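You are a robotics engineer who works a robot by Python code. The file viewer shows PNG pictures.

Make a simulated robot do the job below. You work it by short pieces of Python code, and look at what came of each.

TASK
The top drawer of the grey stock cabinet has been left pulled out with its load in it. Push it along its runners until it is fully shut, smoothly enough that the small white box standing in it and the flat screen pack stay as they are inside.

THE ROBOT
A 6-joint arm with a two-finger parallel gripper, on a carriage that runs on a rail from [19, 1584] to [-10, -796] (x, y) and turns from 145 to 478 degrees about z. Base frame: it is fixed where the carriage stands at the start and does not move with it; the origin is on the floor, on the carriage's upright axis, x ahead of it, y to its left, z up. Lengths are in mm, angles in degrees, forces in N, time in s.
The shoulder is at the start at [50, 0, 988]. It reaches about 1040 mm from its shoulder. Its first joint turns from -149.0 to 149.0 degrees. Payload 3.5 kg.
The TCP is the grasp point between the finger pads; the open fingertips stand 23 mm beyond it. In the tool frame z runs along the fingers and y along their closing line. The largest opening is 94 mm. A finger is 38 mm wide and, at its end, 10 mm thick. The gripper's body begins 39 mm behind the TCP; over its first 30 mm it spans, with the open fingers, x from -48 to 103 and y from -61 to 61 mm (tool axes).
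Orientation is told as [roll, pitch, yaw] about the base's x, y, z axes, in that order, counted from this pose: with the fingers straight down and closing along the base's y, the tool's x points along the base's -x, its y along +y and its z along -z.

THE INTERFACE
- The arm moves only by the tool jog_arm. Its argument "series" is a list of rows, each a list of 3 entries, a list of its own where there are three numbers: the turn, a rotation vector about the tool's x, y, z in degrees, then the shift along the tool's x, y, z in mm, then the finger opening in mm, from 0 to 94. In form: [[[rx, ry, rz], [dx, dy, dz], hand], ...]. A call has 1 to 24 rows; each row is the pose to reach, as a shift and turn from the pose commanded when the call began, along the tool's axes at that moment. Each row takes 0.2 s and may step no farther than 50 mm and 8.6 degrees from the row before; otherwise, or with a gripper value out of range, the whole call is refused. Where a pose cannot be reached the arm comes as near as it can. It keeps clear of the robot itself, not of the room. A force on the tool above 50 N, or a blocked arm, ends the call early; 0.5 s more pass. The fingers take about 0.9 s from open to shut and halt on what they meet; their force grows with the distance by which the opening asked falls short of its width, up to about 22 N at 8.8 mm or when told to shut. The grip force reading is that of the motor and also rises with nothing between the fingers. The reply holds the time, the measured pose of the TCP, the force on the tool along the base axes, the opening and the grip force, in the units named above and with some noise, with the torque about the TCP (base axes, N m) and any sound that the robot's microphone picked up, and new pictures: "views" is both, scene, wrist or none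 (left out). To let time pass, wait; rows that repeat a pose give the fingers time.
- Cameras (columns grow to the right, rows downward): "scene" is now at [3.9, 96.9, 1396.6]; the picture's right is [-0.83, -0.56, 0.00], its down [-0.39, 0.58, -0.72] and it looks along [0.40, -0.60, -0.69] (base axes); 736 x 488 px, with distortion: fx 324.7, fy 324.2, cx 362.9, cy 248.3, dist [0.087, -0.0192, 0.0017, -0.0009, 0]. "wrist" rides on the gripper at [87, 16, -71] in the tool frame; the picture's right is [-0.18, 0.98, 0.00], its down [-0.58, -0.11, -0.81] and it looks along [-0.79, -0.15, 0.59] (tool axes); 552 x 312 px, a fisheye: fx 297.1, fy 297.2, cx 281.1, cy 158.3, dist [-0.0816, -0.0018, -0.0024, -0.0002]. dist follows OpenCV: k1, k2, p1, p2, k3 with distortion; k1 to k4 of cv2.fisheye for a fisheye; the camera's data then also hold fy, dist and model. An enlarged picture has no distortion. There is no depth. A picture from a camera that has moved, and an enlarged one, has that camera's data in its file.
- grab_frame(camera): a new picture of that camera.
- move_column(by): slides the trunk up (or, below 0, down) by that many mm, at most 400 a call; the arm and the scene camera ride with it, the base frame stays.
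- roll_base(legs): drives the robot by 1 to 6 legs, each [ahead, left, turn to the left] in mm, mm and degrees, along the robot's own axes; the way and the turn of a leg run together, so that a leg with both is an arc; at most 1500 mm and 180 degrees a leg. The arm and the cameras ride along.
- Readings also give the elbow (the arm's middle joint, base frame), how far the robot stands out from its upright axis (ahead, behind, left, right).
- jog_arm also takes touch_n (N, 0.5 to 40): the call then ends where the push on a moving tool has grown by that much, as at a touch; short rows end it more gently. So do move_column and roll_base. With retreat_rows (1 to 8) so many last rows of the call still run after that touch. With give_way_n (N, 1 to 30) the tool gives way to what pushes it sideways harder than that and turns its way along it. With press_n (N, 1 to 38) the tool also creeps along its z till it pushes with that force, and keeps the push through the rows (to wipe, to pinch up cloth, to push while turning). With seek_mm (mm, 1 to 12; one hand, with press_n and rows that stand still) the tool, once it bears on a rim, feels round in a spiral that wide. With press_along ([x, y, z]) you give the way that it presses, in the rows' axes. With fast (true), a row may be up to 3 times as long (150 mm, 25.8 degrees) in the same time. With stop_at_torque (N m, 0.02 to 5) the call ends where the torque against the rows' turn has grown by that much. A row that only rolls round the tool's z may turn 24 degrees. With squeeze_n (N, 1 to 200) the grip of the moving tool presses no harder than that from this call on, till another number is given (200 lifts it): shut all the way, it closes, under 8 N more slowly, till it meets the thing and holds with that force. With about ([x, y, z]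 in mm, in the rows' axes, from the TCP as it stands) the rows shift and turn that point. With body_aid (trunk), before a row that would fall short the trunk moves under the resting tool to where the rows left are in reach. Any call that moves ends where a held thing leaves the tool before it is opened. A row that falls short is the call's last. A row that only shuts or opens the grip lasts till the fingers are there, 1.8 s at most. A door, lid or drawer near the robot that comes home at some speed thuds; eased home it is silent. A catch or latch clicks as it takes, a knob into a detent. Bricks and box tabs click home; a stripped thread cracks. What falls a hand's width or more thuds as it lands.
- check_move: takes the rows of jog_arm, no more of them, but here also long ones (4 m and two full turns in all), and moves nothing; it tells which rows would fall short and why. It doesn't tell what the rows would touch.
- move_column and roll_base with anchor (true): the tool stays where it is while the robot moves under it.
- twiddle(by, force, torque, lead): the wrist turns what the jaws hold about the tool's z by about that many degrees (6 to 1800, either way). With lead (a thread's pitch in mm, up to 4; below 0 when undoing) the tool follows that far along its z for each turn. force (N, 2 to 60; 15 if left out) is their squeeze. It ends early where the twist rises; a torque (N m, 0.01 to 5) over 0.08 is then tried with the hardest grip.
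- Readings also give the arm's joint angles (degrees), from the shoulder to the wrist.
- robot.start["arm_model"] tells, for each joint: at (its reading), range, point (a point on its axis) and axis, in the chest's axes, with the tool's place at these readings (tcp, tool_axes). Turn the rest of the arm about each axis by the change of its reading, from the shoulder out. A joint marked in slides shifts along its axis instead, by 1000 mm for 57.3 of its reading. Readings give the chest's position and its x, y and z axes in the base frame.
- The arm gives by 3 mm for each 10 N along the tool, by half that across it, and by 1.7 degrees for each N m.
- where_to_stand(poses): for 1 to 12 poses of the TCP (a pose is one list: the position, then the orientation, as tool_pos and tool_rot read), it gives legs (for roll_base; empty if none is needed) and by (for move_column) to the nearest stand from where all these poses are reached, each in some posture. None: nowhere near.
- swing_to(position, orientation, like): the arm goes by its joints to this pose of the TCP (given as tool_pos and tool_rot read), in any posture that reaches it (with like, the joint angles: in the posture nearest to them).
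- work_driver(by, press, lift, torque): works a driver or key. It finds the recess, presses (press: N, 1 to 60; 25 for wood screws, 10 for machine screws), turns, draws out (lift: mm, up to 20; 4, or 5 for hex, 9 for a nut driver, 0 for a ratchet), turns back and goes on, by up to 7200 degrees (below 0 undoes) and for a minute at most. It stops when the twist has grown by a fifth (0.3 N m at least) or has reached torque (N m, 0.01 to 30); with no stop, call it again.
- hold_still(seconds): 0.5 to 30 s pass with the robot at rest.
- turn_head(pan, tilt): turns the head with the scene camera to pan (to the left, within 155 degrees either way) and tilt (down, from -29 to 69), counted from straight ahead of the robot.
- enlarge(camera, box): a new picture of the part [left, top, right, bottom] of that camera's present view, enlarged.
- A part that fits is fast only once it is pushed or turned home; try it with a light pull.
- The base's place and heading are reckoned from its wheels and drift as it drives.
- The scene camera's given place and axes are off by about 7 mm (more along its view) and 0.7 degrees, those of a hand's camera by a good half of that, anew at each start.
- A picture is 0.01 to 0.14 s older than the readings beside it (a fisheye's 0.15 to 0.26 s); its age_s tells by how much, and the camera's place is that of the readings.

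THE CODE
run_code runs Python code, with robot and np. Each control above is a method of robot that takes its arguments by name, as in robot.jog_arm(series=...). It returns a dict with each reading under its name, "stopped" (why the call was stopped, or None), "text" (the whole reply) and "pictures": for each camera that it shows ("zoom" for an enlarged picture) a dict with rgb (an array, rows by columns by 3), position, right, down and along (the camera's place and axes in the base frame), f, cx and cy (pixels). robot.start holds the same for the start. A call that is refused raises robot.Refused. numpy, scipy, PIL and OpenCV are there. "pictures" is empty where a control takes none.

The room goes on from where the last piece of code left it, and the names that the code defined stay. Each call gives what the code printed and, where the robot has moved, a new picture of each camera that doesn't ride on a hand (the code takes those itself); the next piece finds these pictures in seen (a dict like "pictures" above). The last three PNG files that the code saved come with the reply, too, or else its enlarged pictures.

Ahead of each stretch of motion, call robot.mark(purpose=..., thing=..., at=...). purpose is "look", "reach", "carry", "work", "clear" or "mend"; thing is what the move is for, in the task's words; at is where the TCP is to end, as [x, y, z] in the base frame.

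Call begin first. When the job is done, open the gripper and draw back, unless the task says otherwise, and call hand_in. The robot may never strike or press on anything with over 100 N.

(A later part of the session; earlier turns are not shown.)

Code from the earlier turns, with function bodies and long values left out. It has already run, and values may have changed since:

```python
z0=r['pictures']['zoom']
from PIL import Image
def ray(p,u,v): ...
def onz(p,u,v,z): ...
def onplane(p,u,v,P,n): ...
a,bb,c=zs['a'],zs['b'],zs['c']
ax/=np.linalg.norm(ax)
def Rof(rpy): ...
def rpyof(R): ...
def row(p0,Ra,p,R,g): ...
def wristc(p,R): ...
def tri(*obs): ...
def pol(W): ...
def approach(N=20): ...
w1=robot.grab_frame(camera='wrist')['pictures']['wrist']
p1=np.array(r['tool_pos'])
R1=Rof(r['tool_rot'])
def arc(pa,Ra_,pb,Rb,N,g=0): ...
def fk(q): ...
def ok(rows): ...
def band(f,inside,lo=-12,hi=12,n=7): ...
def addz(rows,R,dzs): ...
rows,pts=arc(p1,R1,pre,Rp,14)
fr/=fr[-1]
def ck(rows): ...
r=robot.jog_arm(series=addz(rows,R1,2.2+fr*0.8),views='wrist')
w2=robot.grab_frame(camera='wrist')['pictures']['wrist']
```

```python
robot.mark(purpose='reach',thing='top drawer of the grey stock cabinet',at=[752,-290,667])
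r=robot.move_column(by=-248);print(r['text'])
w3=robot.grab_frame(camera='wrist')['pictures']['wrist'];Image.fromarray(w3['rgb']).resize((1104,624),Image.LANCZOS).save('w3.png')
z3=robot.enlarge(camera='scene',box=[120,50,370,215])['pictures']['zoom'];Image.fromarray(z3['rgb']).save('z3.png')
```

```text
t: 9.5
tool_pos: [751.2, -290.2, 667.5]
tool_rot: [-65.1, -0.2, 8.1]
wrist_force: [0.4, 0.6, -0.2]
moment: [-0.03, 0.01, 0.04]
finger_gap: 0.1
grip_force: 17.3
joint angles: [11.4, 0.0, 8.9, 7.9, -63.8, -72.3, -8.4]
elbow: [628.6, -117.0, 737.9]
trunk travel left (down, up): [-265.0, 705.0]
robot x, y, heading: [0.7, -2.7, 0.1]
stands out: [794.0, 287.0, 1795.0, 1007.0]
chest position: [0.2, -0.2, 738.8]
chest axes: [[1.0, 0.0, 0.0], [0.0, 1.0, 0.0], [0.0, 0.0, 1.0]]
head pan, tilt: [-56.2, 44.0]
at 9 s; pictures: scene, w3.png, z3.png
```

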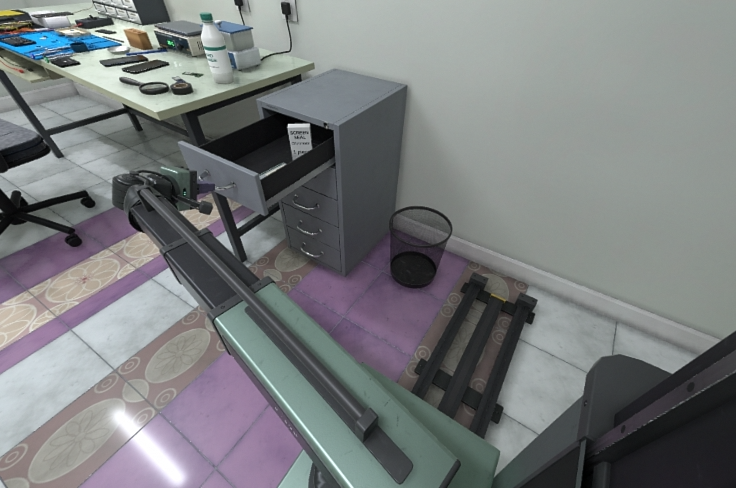

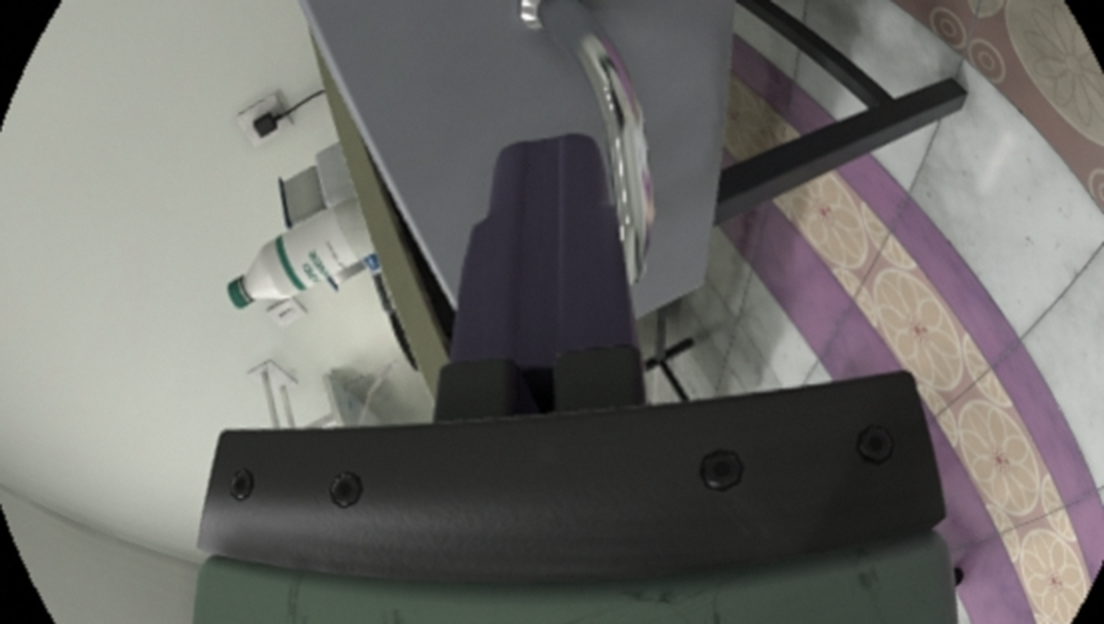

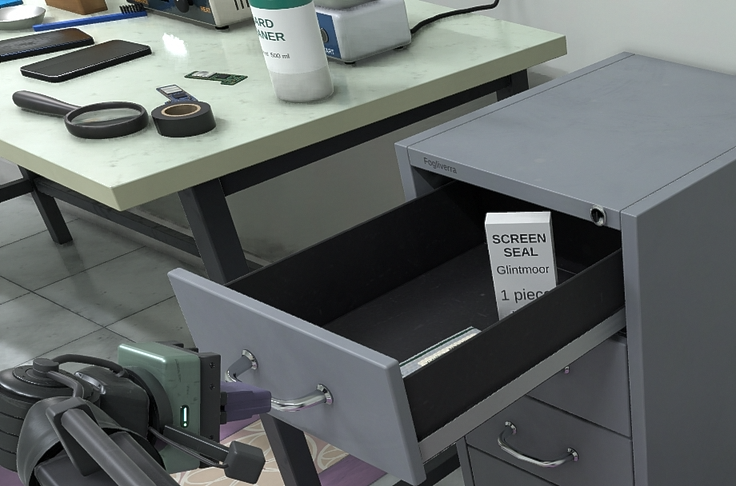

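```python
print('box top LF',tri((z3,485,224),(bb,325,168)),'RF',tri((z3,549,222),(bb,437,165)),'RB',tri((z3,551,211),(bb,438,140)))
print('opening top',tri((z3,621,230),(bb,562,185)),'cab top',tri((z3,621,211),(bb,562,157)))
print('front top near',tri((z3,386,368),(a,490,292)),'far',tri((z3,168,273),(a,126,94)))
print('foot near',tri((z3,324,394),(a,384,305)),tri((z3,324,394),(a,384,305),(w3,530/2,8/2)))
p2=np.array(r['tool_pos']);R2=Rof(r['tool_rot'])
print([float(dz) for dz in np.arange(-4,4.1,.5) if ok([row(p2,R2,p2+ax*20*s+[0,0,dz],R2,0) for s in np.linspace(.125,1,12)])])
for c_ in (-1,-.5,0,.5,1):
    print(c_,[e for e in range(-8,9) if ok([row(p2,R2,p2+ax*380*s+[0,0,c_+e*s],R2,0) for s in np.linspace(1/24,1,24)])])
```

```text
box top LF (array([ 780.7, -626.6,  691.5]), [1.2, 1.2]) RF (array([ 722.4, -665.1,  693.9]), [1.0, 1.0]) RB (array([ 738.6, -686.6,  694.5]), [1.6, 1.6])
opening top (array([ 642.7, -688.7,  696.1]), [1.2, 1.2]) cab top (array([ 641.3, -688.8,  716.9]), [1.3, 1.3])
front top near (array([ 646.1, -360.1,  694.8]), [1.2, 1.2]) far (array([ 960.3, -363.7,  693.8]), [1.2, 1.2])
foot near (array([ 745.2, -356.5,  634.6]), [0.9, 0.9]) (array([ 728.7, -347.9,  646.1]), [0.6, 4.3, 4.3])
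[-2.5, -2.0, -1.5, -1.0, -0.5, 0.0, 0.5, 1.0, 1.5, 2.0, 2.5]
-1 [-4, -3, -2, -1, 0, 1, 2]
-0.5 [-4, -3, -2, -1, 0, 1]
0 [-5, -4, -3, -2, -1, 0]
0.5 [-5, -4, -3, -2, -1]
1 [-6, -5, -4, -3, -2, -1]
at 9 s; pictures: scene
```

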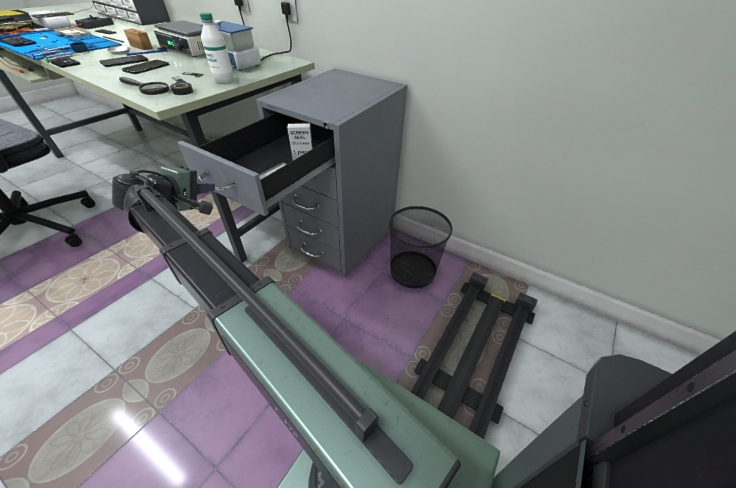

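```python
z4=robot.enlarge(camera='scene',box=[270,105,345,160])['pictures']['zoom']
def crop(p,box,k,name):
    im=Image.fromarray(p['rgb']).crop(box);im=im.resize((im.width*k,im.height*k),Image.BICUBIC);im.save(name)
Image.fromarray(z4['rgb']).save('z4.png')
crop(bb,(300,110,600,230),4,'bbc.png')
print(z4['f'],bb['f'],z4['position'],z4['along'].tolist(),bb['along'].tolist())
```

```text
2919.2 1981.0 [   4.    96.9 1148.3] [0.3998, -0.5977, -0.695] [0.3998, -0.5978, -0.6949]
at 9 s; pictures: z4.png, bbc.png
```

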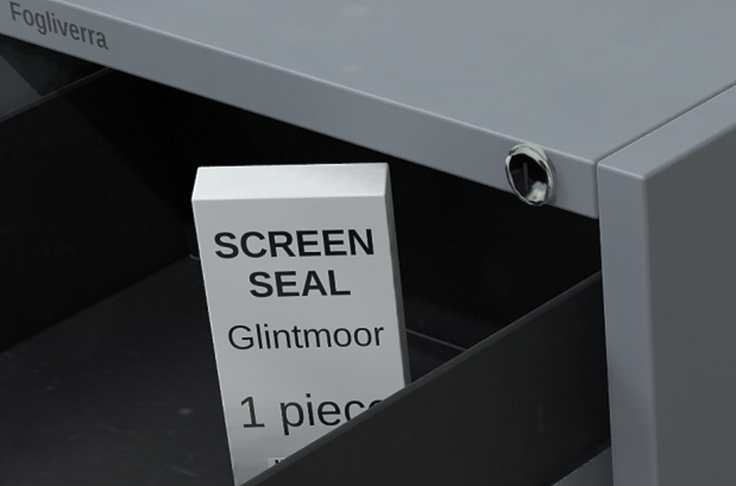

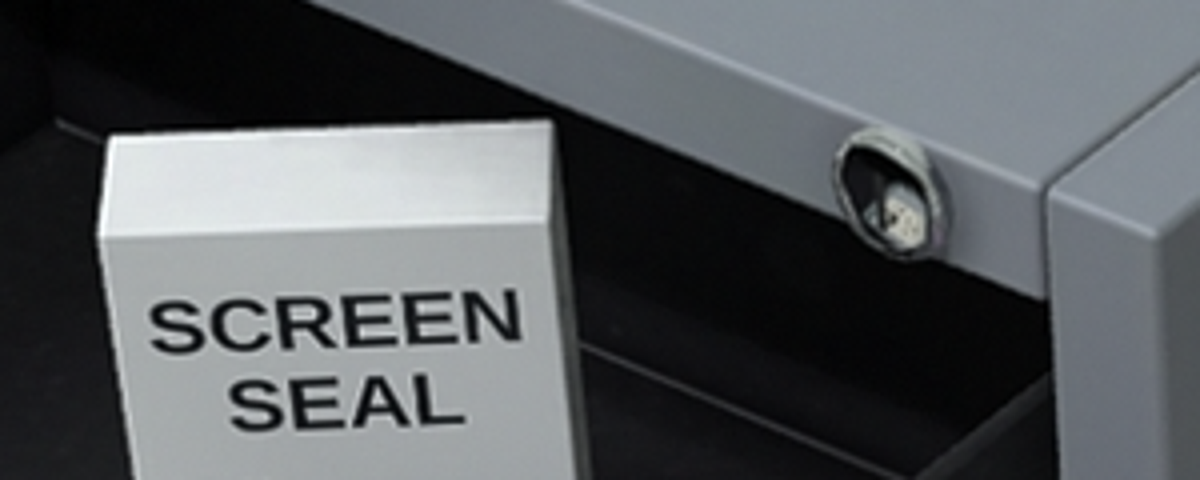

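```python
B=lambda u,v:(bb,300+(u+.5)/4-.5,110+(v+.5)/4-.5)
for n,l,u in [('LF',(192,200),(99,238)),('LB',(198,167),(108,135)),('RB',(388,163),(553,121)),('RF',(385,195),(548,220)),('open',(598,219),(1046,301)),('top',(597,163),(1043,192)),('corner',(643,178),(1157,237))]:
    print(n,tri((z4,*l),B(*u)))
# opening's lower edge as a line: intersect two view planes
def plane(o1,o2):
    o,d=ray(*o1);_,e=ray(*o2);n=np.cross(d,e);return o,n/np.linalg.norm(n)
o,n=plane(B(310,0),B(1046,301))
print([onplane(z4,u,v,o,n) for u,v in [(0,34),(300,127),(598,219)]])
```

```text
LF (array([ 779.1, -624.6,  692.3]), [1.3, 1.3])
LB (array([ 797.2, -647. ,  692.2]), [1.4, 1.4])
RB (array([ 741.7, -689.3,  691.9]), [1.3, 1.3])
RF (array([ 724.9, -667.9,  691.7]), [1.3, 1.3])
open (array([ 644.8, -690.7,  694.2]), [1.4, 1.4])
top (array([ 642.9, -689.7,  715.4]), [1.5, 1.5])
corner (array([ 622.4, -689.9,  714.8]), [1.0, 1.0])
[array([ 940. , -689.3,  696.7]), array([ 781.3, -688.2,  696.6]), array([ 639.8, -686.7,  697. ])]
at 9 s; pictures: none, as the robot has not moved
```

```python
for y in (-352,-358,-364):
    P=[750,y,0]
    print(y,'foot',onplane(w3,530/2,8/2,P,ax),'top edge',[onplane(w3,u/2,v/2,P,ax) for u,v in [(310,0),(380,163),(455,298)]],'bottom',[onplane(w3,u/2,v/2,P,ax) for u,v in [(733,10),(720,180),(703,287)]])
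print(tri((w3,703/2,287/2),(w2,941/2,159/2)))
for y in (-316,-322,-328): print('bar',y,[onplane(w3,u/2,v/2,[750,y,0],ax) for u,v in [(620,110),(633,190)]])
```

```text
-352 foot [ 726.9 -351.7  642.9] top edge [array([ 701.1, -351.4,  689.1]), array([ 754.1, -352.1,  690.7]), array([ 825.7, -352.9,  689.8])] bottom [array([ 747.5, -352. ,  580. ]), array([ 829.2, -353. ,  578.4]), array([ 911.1, -354. ,  579.2])]
-358 foot [ 730.6 -357.8  640.9] top edge [array([ 703.5, -357.4,  689.4]), array([ 759.1, -358.1,  691.1]), array([ 834.3, -359.1,  690.1])] bottom [array([ 752.2, -358. ,  574.8]), array([ 838.1, -359.1,  573.2]), array([ 924.2, -360.2,  574. ])]
-364 foot [ 734.2 -363.8  638.9] top edge [array([ 705.8, -363.4,  689.8]), array([ 764.2, -364.2,  691.6]), array([ 843. , -365.2,  690.5])] bottom [array([ 757. , -364.1,  569.6]), array([ 846.9, -365.2,  567.9]), array([ 937.2, -366.3,  568.7])]
(array([ 958.6, -377.5,  560. ]), [0.9, 0.9])
bar -316 [array([ 736.7, -315.8,  639.7]), array([ 764.4, -316.2,  637.6])]
bar -322 [array([ 742.7, -321.9,  636.6]), array([ 772.4, -322.3,  634.3])]
bar -328 [array([ 748.7, -328. ,  633.5]), array([ 780.4, -328.4,  631.1])]
at 9 s; pictures: none, as the robot has not moved
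```

```python
def prof(N,up,dn):
    i=np.arange(1,N+1);v=np.minimum(1,np.minimum(i/(up+1),(N+1-i)/(dn+1)));return np.cumsum(v)/v.sum()
ss=prof(19,1,3);D=70
def path1(d): 
    u=min(1,d/38);return p2+ax*d+np.array([-8*(3*u*u-2*u**3),0,-2.5*d/380])
rows=[row(p2,R2,path1(D*s),R2,0) for s in ss]
print(ok(rows),ok([row(p2,R2,path1(400*s),R2,0) for s in np.linspace(1/24,1,24)]))
assert ok(rows)
robot.mark(purpose='work',thing='top drawer of the grey stock cabinet',at=[738,-670,667])
r=robot.jog_arm(series=rows,touch_n=22,views='wrist');print(r['text'])
w4=robot.grab_frame(camera='wrist')['pictures']['wrist'];Image.fromarray(w4['rgb']).resize((1104,624),Image.LANCZOS).save('w4.png')
z5=robot.enlarge(camera='scene',box=[270,105,345,160])['pictures']['zoom'];Image.fromarray(z5['rgb']).save('z5.png')
z6=robot.enlarge(camera='scene',box=[120,50,370,215])['pictures']['zoom'];Image.fromarray(z6['rgb']).save('z6.png')
```

```text
True True
t: 13.5
tool_pos: [741.4, -360.1, 667.9]
tool_rot: [-65.0, -0.1, 8.0]
wrist_force: [-3.1, 3.3, -0.8]
moment: [0.02, -0.02, -0.14]
finger_gap: 0.1
grip_force: 17.4
joint angles: [17.1, 0.0, 9.1, 8.1, -62.8, -67.4, -11.1]
elbow: [625.2, -177.9, 742.6]
joints allow a turn about the tool's z of: [180.0, -160.0]
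trunk travel left (down, up): [-265.0, 705.0]
robot x, y, heading: [0.7, -2.7, 0.1]
stands out: [785.0, 287.0, 1795.0, 1007.0]
chest position: [0.1, -0.1, 739.3]
chest axes: [[1.0, -0.0001, 0.0001], [0.0001, 1.0, -0.0001], [-0.0001, 0.0001, 1.0]]
head pan, tilt: [-56.2, 44.0]
at 14 s; pictures: scene, w4.png, z5.png, z6.png
```

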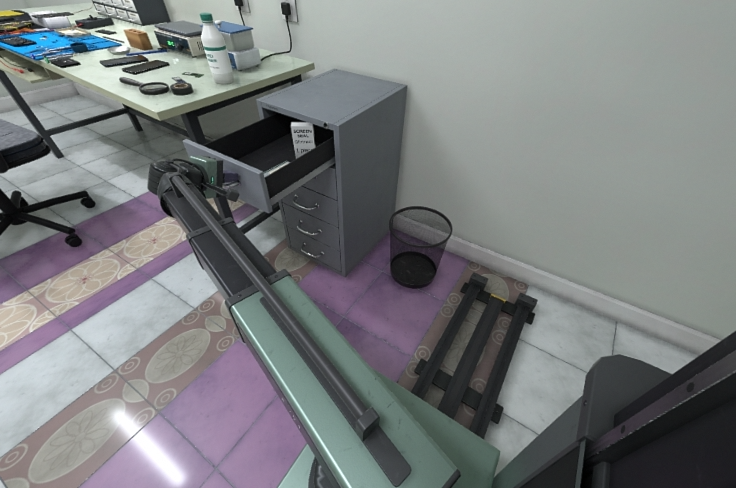

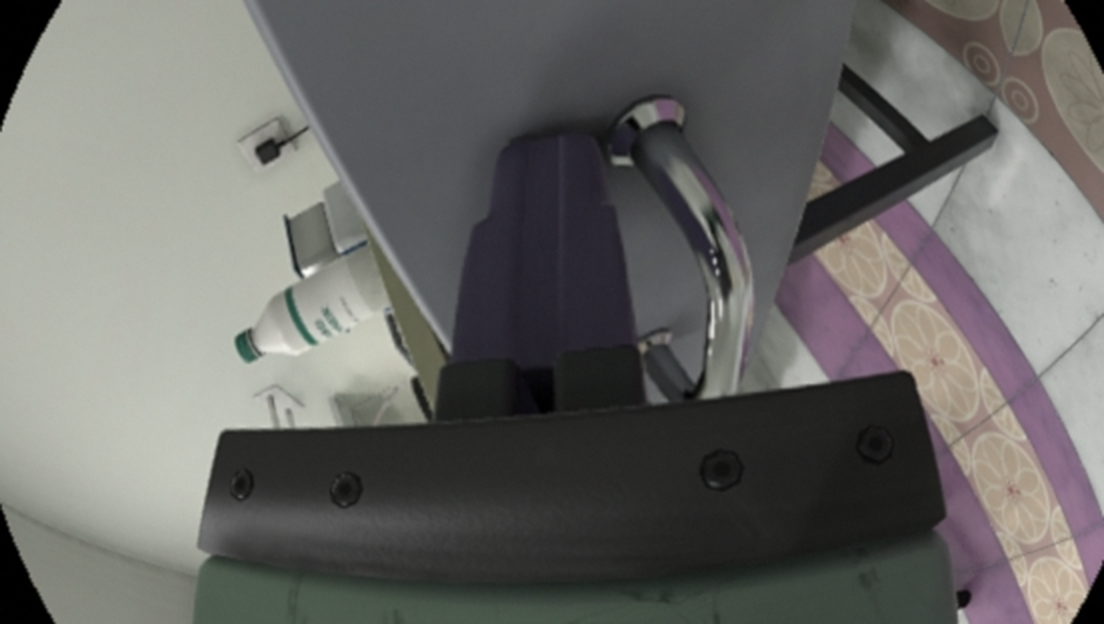

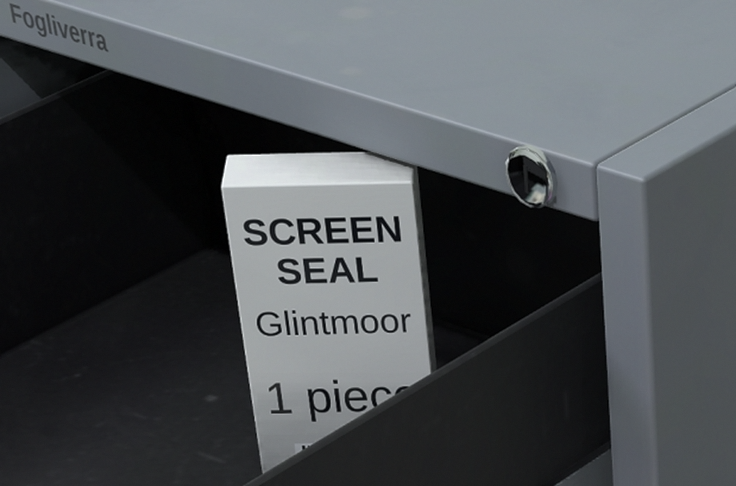

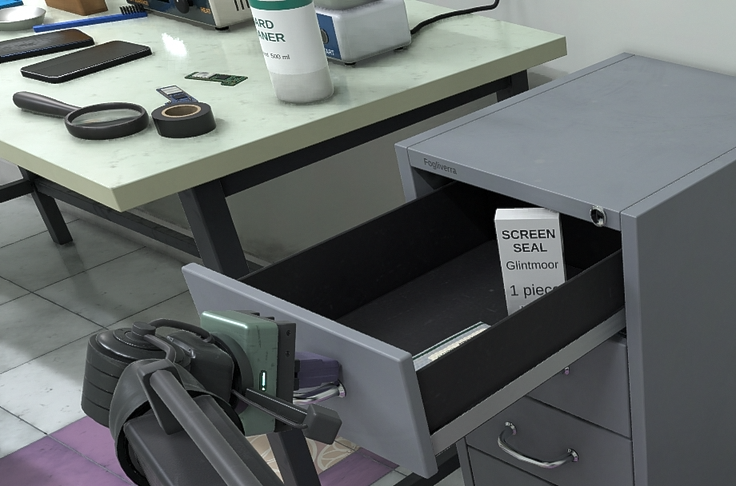

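```python
print('box',onz(z4,192,200,692.3),onz(z5,222,188,692.3))
print('front',onz(z3,386,368,694.8),onz(z6,400,361,694.8),'opening',onz(z6,621,230,696))
p3=np.array(r['tool_pos']);R3=Rof(r['tool_rot'])
steps=[2,4]+[40]*7+[4,3]+[2.2]*13
ds=np.cumsum(steps);print(len(ds),ds)
for c_ in (-1,0,1):
    print(c_,[e for e in range(-8,9) if ok([row(p3,R3,p3+ax*d+[0,0,c_+e*d/ds[-1]],R3,0) for d in ds])])
print([float(dz) for dz in np.arange(-4,4.1,.5) if ok([row(p3,R3,p3+ax*20*s+[0,0,dz],R3,0) for s in np.linspace(.125,1,12)])])
```

```text
box [ 778.3 -625.6  692.3] [ 777.7 -640.8  692.3]
front [ 645.4 -361.   694.8] [ 644.8 -376.7  694.8] opening [ 643.  -691.3  696. ]
24 [  2.    6.   46.   86.  126.  166.  206.  246.  286.  290.  293.  295.2
 297.4 299.6 301.8 304.  306.2 308.4 310.6 312.8 315.  317.2 319.4 321.6]
-1 [-1, 0, 1, 2]
0 [-3, -2, -1, 0, 1]
1 [-4, -3, -2, -1, 0]
[-2.5, -2.0, -1.5, -1.0, -0.5, 0.0, 0.5, 1.0, 1.5, 2.0, 2.5]
at 14 s; pictures: scene
```

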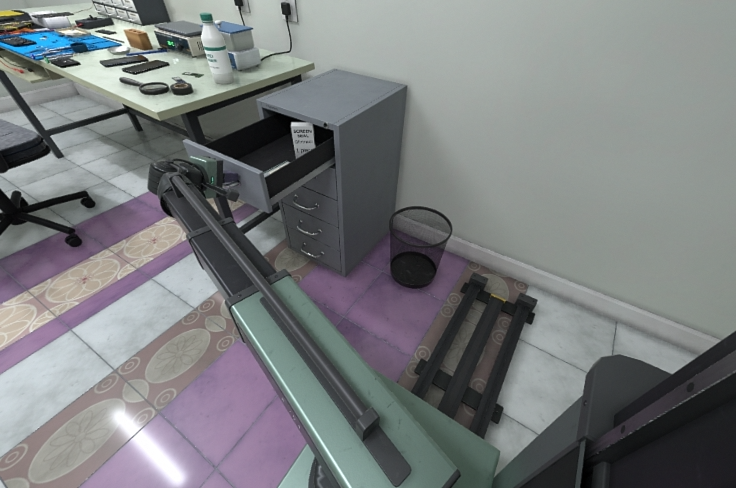

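```python
steps=[2,4]+[47.5]*6+[4,3]+[2.0]*14
ds=np.cumsum(steps)
rows=[row(p3,R3,p3+ax*d+[0,0,-1.0*d/ds[-1]],R3,0) for d in ds]
assert ok(rows)
robot.mark(purpose='work',thing='top drawer of the grey stock cabinet',at=[float(x) for x in (p3+ax*313).round()])
r=robot.jog_arm(series=rows,touch_n=11,views='wrist');print(r['text'])
w5=robot.grab_frame(camera='wrist')['pictures']['wrist'];Image.fromarray(w5['rgb']).resize((1104,624),Image.LANCZOS).save('w5.png')
z7=robot.enlarge(camera='scene',box=[235,85,385,215])['pictures']['zoom'];Image.fromarray(z7['rgb']).save('z7.png')
```

```text
t: 24.5
tool_pos: [738.5, -629.7, 667.4]
tool_rot: [-65.3, -0.1, 8.3]
wrist_force: [2.1, 3.4, -1.9]
moment: [0.04, -0.04, 0.07]
finger_gap: 0.1
grip_force: 16.8
joint angles: [35.5, 0.0, 12.4, 11.5, -57.4, -51.0, -21.8]
elbow: [635.7, -418.3, 741.0]
out of reach, approached as far as the arm can: row 8 (row 8: the arm can't take that pose from this posture; short by 24.0 mm and 0.0 degrees)
joints allow a turn about the tool's z of: [190.0, -150.0]
trunk travel left (down, up): [-265.0, 705.0]
robot x, y, heading: [0.7, -2.7, 0.1]
stands out: [781.0, 287.0, 1795.0, 1007.0]
chest position: [0.3, -0.2, 739.3]
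chest axes: [[1.0, 0.0, -0.0002], [0.0, 1.0, -0.0001], [0.0002, 0.0001, 1.0]]
head pan, tilt: [-56.2, 44.0]
at 25 s; pictures: scene, w5.png, z7.png
```

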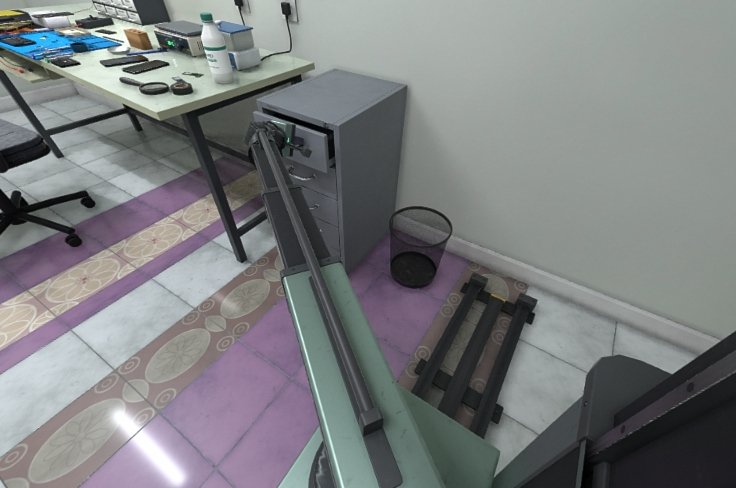

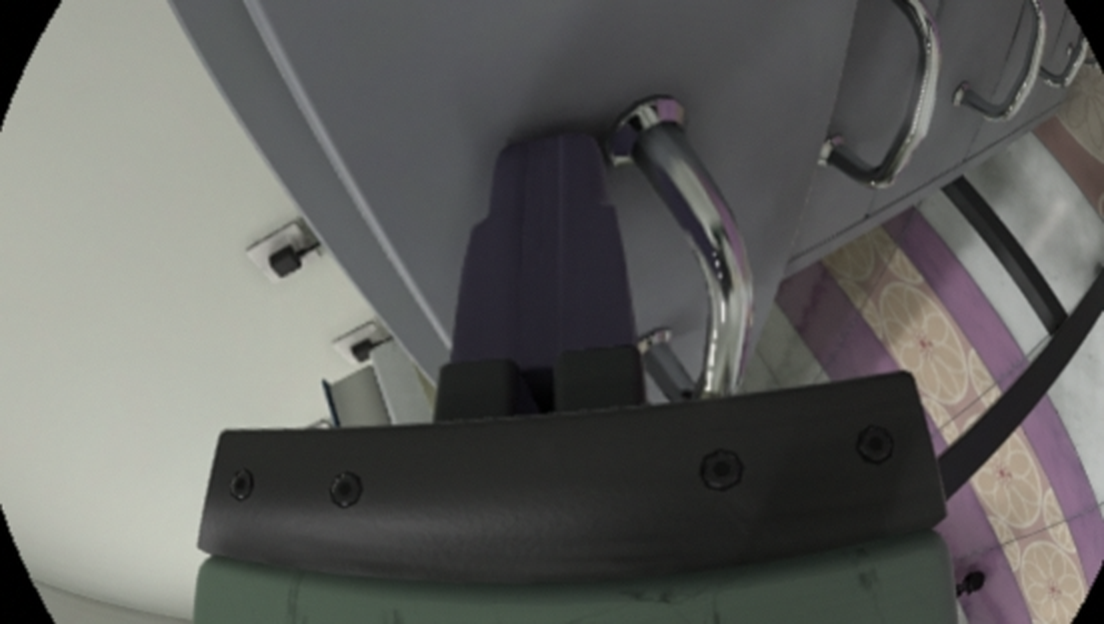

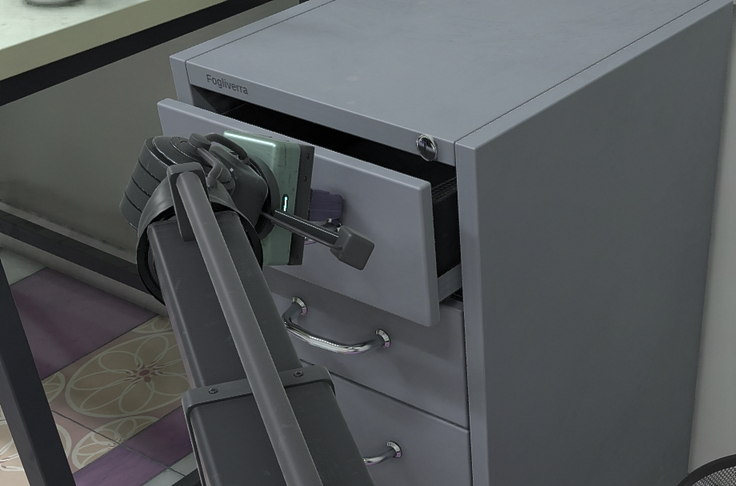

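```python
print('front',onz(z7,420,190,694.8),'opening',onz(z7,455,166,696))
p4=np.array(r['tool_pos']);R4=Rof(r['tool_rot'])
steps=[1.5,2.5]+[3]*6+[2.5]*2+[2.0]*14
ds=np.cumsum(steps);print(ds)
print([float(dz) for dz in np.arange(-6,6.1,.5) if ok([row(p4,R4,p4+ax*d+[0,0,dz*min(1,(i+1)/3)],R4,0) for i,d in enumerate(ds)])])
```

```text
front [ 640.3 -639.5  694.8] opening [ 642.3 -689.2  696. ]
[ 1.5  4.   7.  10.  13.  16.  19.  22.  24.5 27.  29.  31.  33.  35.
 37.  39.  41.  43.  45.  47.  49.  51.  53.  55. ]
[1.5, 2.0, 2.5, 3.0, 3.5, 4.0, 4.5, 5.0, 5.5, 6.0]
at 25 s; pictures: scene
```

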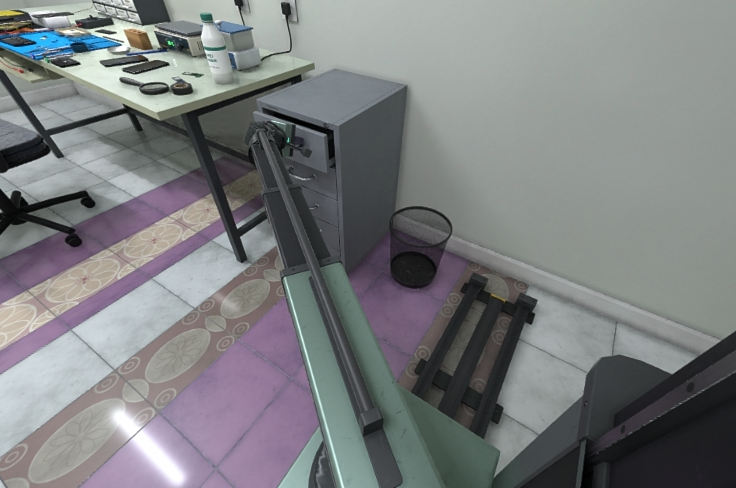

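```python
steps=[1.5,2.5]+[3.5]*7+[2.5]*2+[2.0]*13
ds=np.cumsum(steps)
rows=[row(p4,R4,p4+ax*d+[0,0,3.6*min(1,(i+1)/2)],R4,0) for i,d in enumerate(ds)]
assert ok(rows)
robot.mark(purpose='work',thing='top drawer of the grey stock cabinet',at=[float(x) for x in (p4+ax*47).round()])
r=robot.jog_arm(series=rows,touch_n=14,views='wrist');print(r['text'])
w6=robot.grab_frame(camera='wrist')['pictures']['wrist'];Image.fromarray(w6['rgb']).resize((1104,624),Image.LANCZOS).save('w6.png')
z8=robot.enlarge(camera='scene',box=[250,95,370,190])['pictures']['zoom'];Image.fromarray(z8['rgb']).save('z8.png')
```

```text
t: 29.7
tool_pos: [739.6, -675.1, 667.1]
tool_rot: [-65.5, -0.3, 7.8]
wrist_force: [-0.5, 5.7, -0.7]
moment: [0.0, -0.01, -0.08]
finger_gap: 0.1
grip_force: 17.1
joint angles: [37.9, 0.0, 13.2, 12.3, -56.6, -49.2, -22.8]
elbow: [637.7, -460.3, 740.5]
joints allow a turn about the tool's z of: [190.0, -150.0]
trunk travel left (down, up): [-264.0, 706.0]
robot x, y, heading: [0.7, -2.8, 0.1]
stands out: [781.0, 287.0, 1795.0, 1007.0]
chest position: [0.2, -0.2, 738.8]
chest axes: [[1.0, -0.0004, 0.0], [0.0004, 1.0, -0.0002], [0.0, 0.0002, 1.0]]
head pan, tilt: [-56.2, 44.0]
heard: click
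stopped in row 23: the force on the tool changed by as much as was asked; the commanded pose now lies on the row's line, as far along as the tool got
at 30 s; pictures: scene, w6.png, z8.png
```

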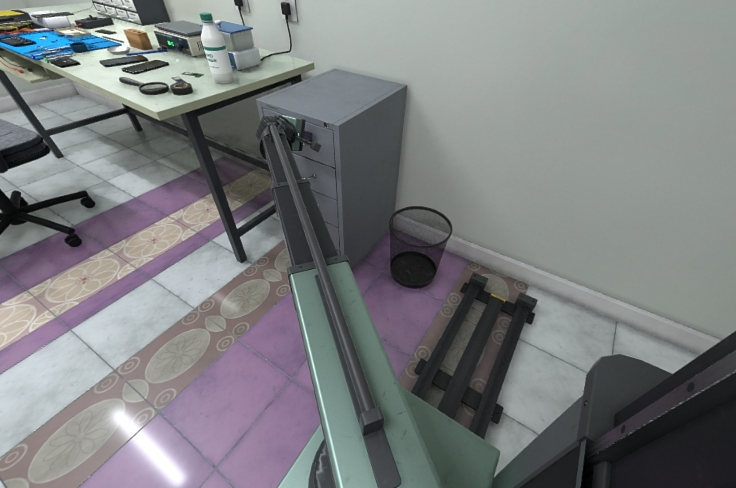

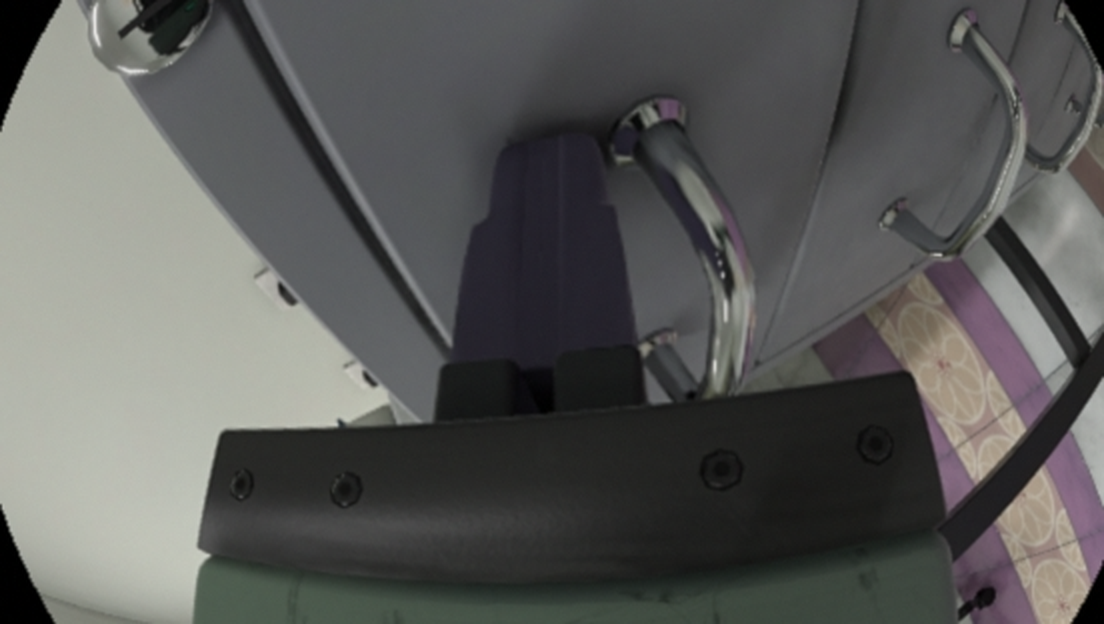

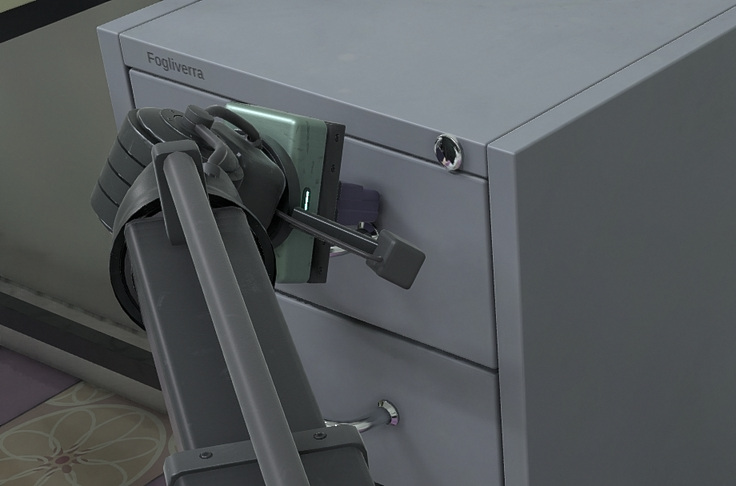

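```python
p5=np.array(r['tool_pos']);R5=Rof(r['tool_rot'])
ds=170*prof(12,3,3)
def back(c_,e): return [row(p5,R5,p5-ax*d+[0,0,c_+e*d/170],R5,float(np.clip((d-65)/90,0,1)*94)) for d in ds]
cs=[float(dz) for dz in np.arange(-6,6.1,.5) if ok([row(p5,R5,p5-ax*20*s+[0,0,dz],R5,0) for s in np.linspace(.125,1,12)])]
c_=np.mean(cs);es=[e for e in np.arange(-7,7.1,.5) if ok(back(c_,e))];print(cs,es)
assert es
robot.mark(purpose='clear',thing='top drawer of the grey stock cabinet',at=[float(x) for x in (p5-ax*170).round()])
r=robot.jog_arm(series=back(c_,np.mean(es)+0.5),views='wrist');print(r['text'])
w7=robot.grab_frame(camera='wrist')['pictures']['wrist'];Image.fromarray(w7['rgb']).resize((1104,624),Image.LANCZOS).save('w7.png')
z9=robot.enlarge(camera='scene',box=[245,90,385,215])['pictures']['zoom'];Image.fromarray(z9['rgb']).save('z9.png')
```

```text
[-2.0, -1.5, -1.0, -0.5, 0.0, 0.5, 1.0, 1.5, 2.0, 2.5, 3.0] [np.float64(-4.0), np.float64(-3.5), np.float64(-3.0), np.float64(-2.5), np.float64(-2.0), np.float64(-1.5), np.float64(-1.0), np.float64(-0.5), np.float64(0.0), np.float64(0.5), np.float64(1.0), np.float64(1.5)]
t: 32.3
tool_pos: [740.5, -504.5, 667.2]
tool_rot: [-65.4, -0.3, 8.0]
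wrist_force: [0.1, 0.2, 0.6]
moment: [-0.01, -0.01, -0.01]
finger_gap: 93.9
grip_force: 0.1
joint angles: [27.7, 0.0, 10.6, 9.7, -60.5, -57.8, -16.5]
elbow: [628.2, -305.9, 737.8]
joints allow a turn about the tool's z of: [180.0, -150.0]
trunk travel left (down, up): [-264.0, 706.0]
robot x, y, heading: [0.7, -2.7, 0.1]
stands out: [783.0, 287.0, 1795.0, 1007.0]
chest position: [0.2, -0.2, 738.5]
chest axes: [[1.0, 0.0, 0.0], [0.0, 1.0, 0.0], [0.0, 0.0, 1.0]]
head pan, tilt: [-56.2, 44.0]
at 32 s; pictures: scene, w7.png, z9.png
```

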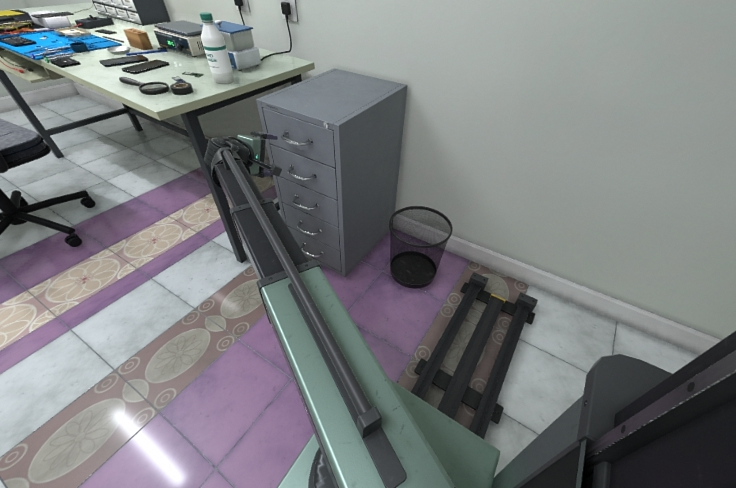

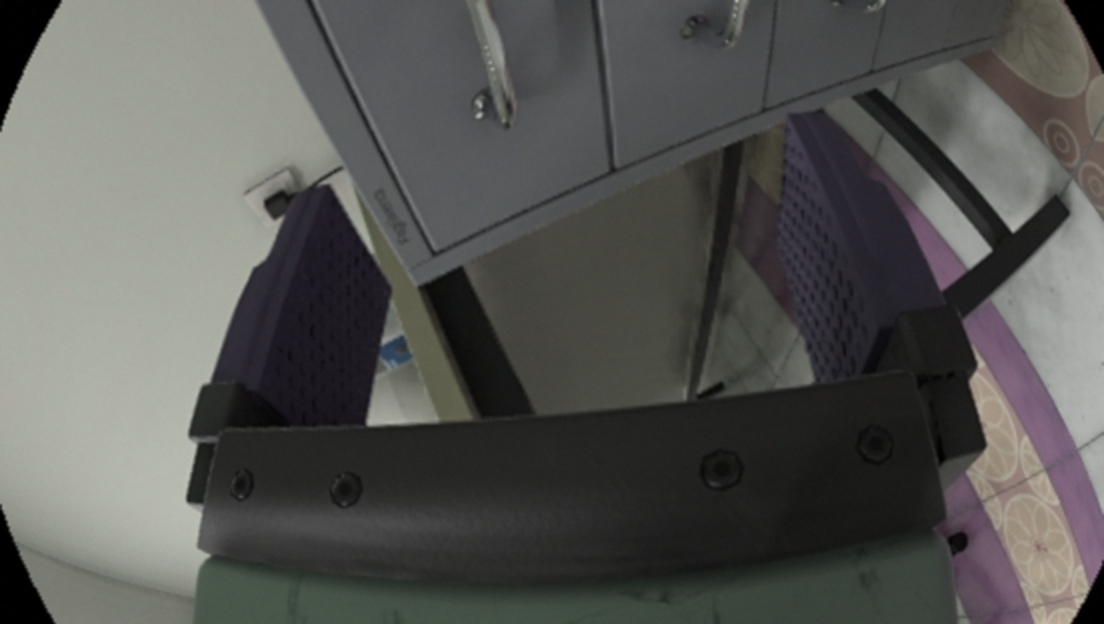

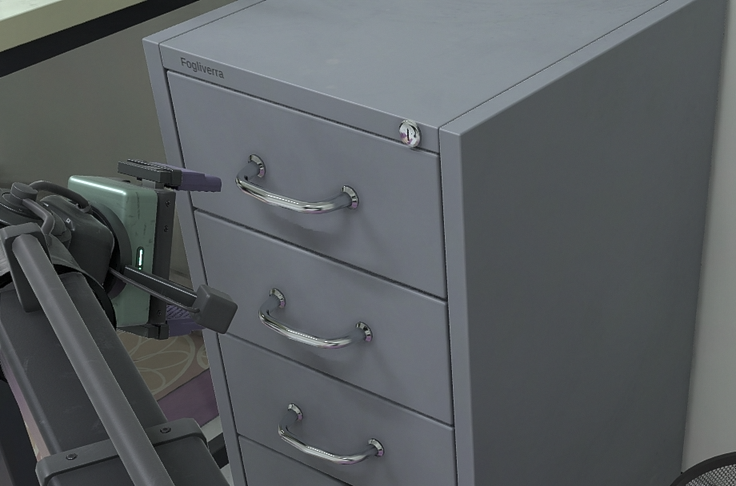

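Request:
hand_in()

```text
Handed in.
```

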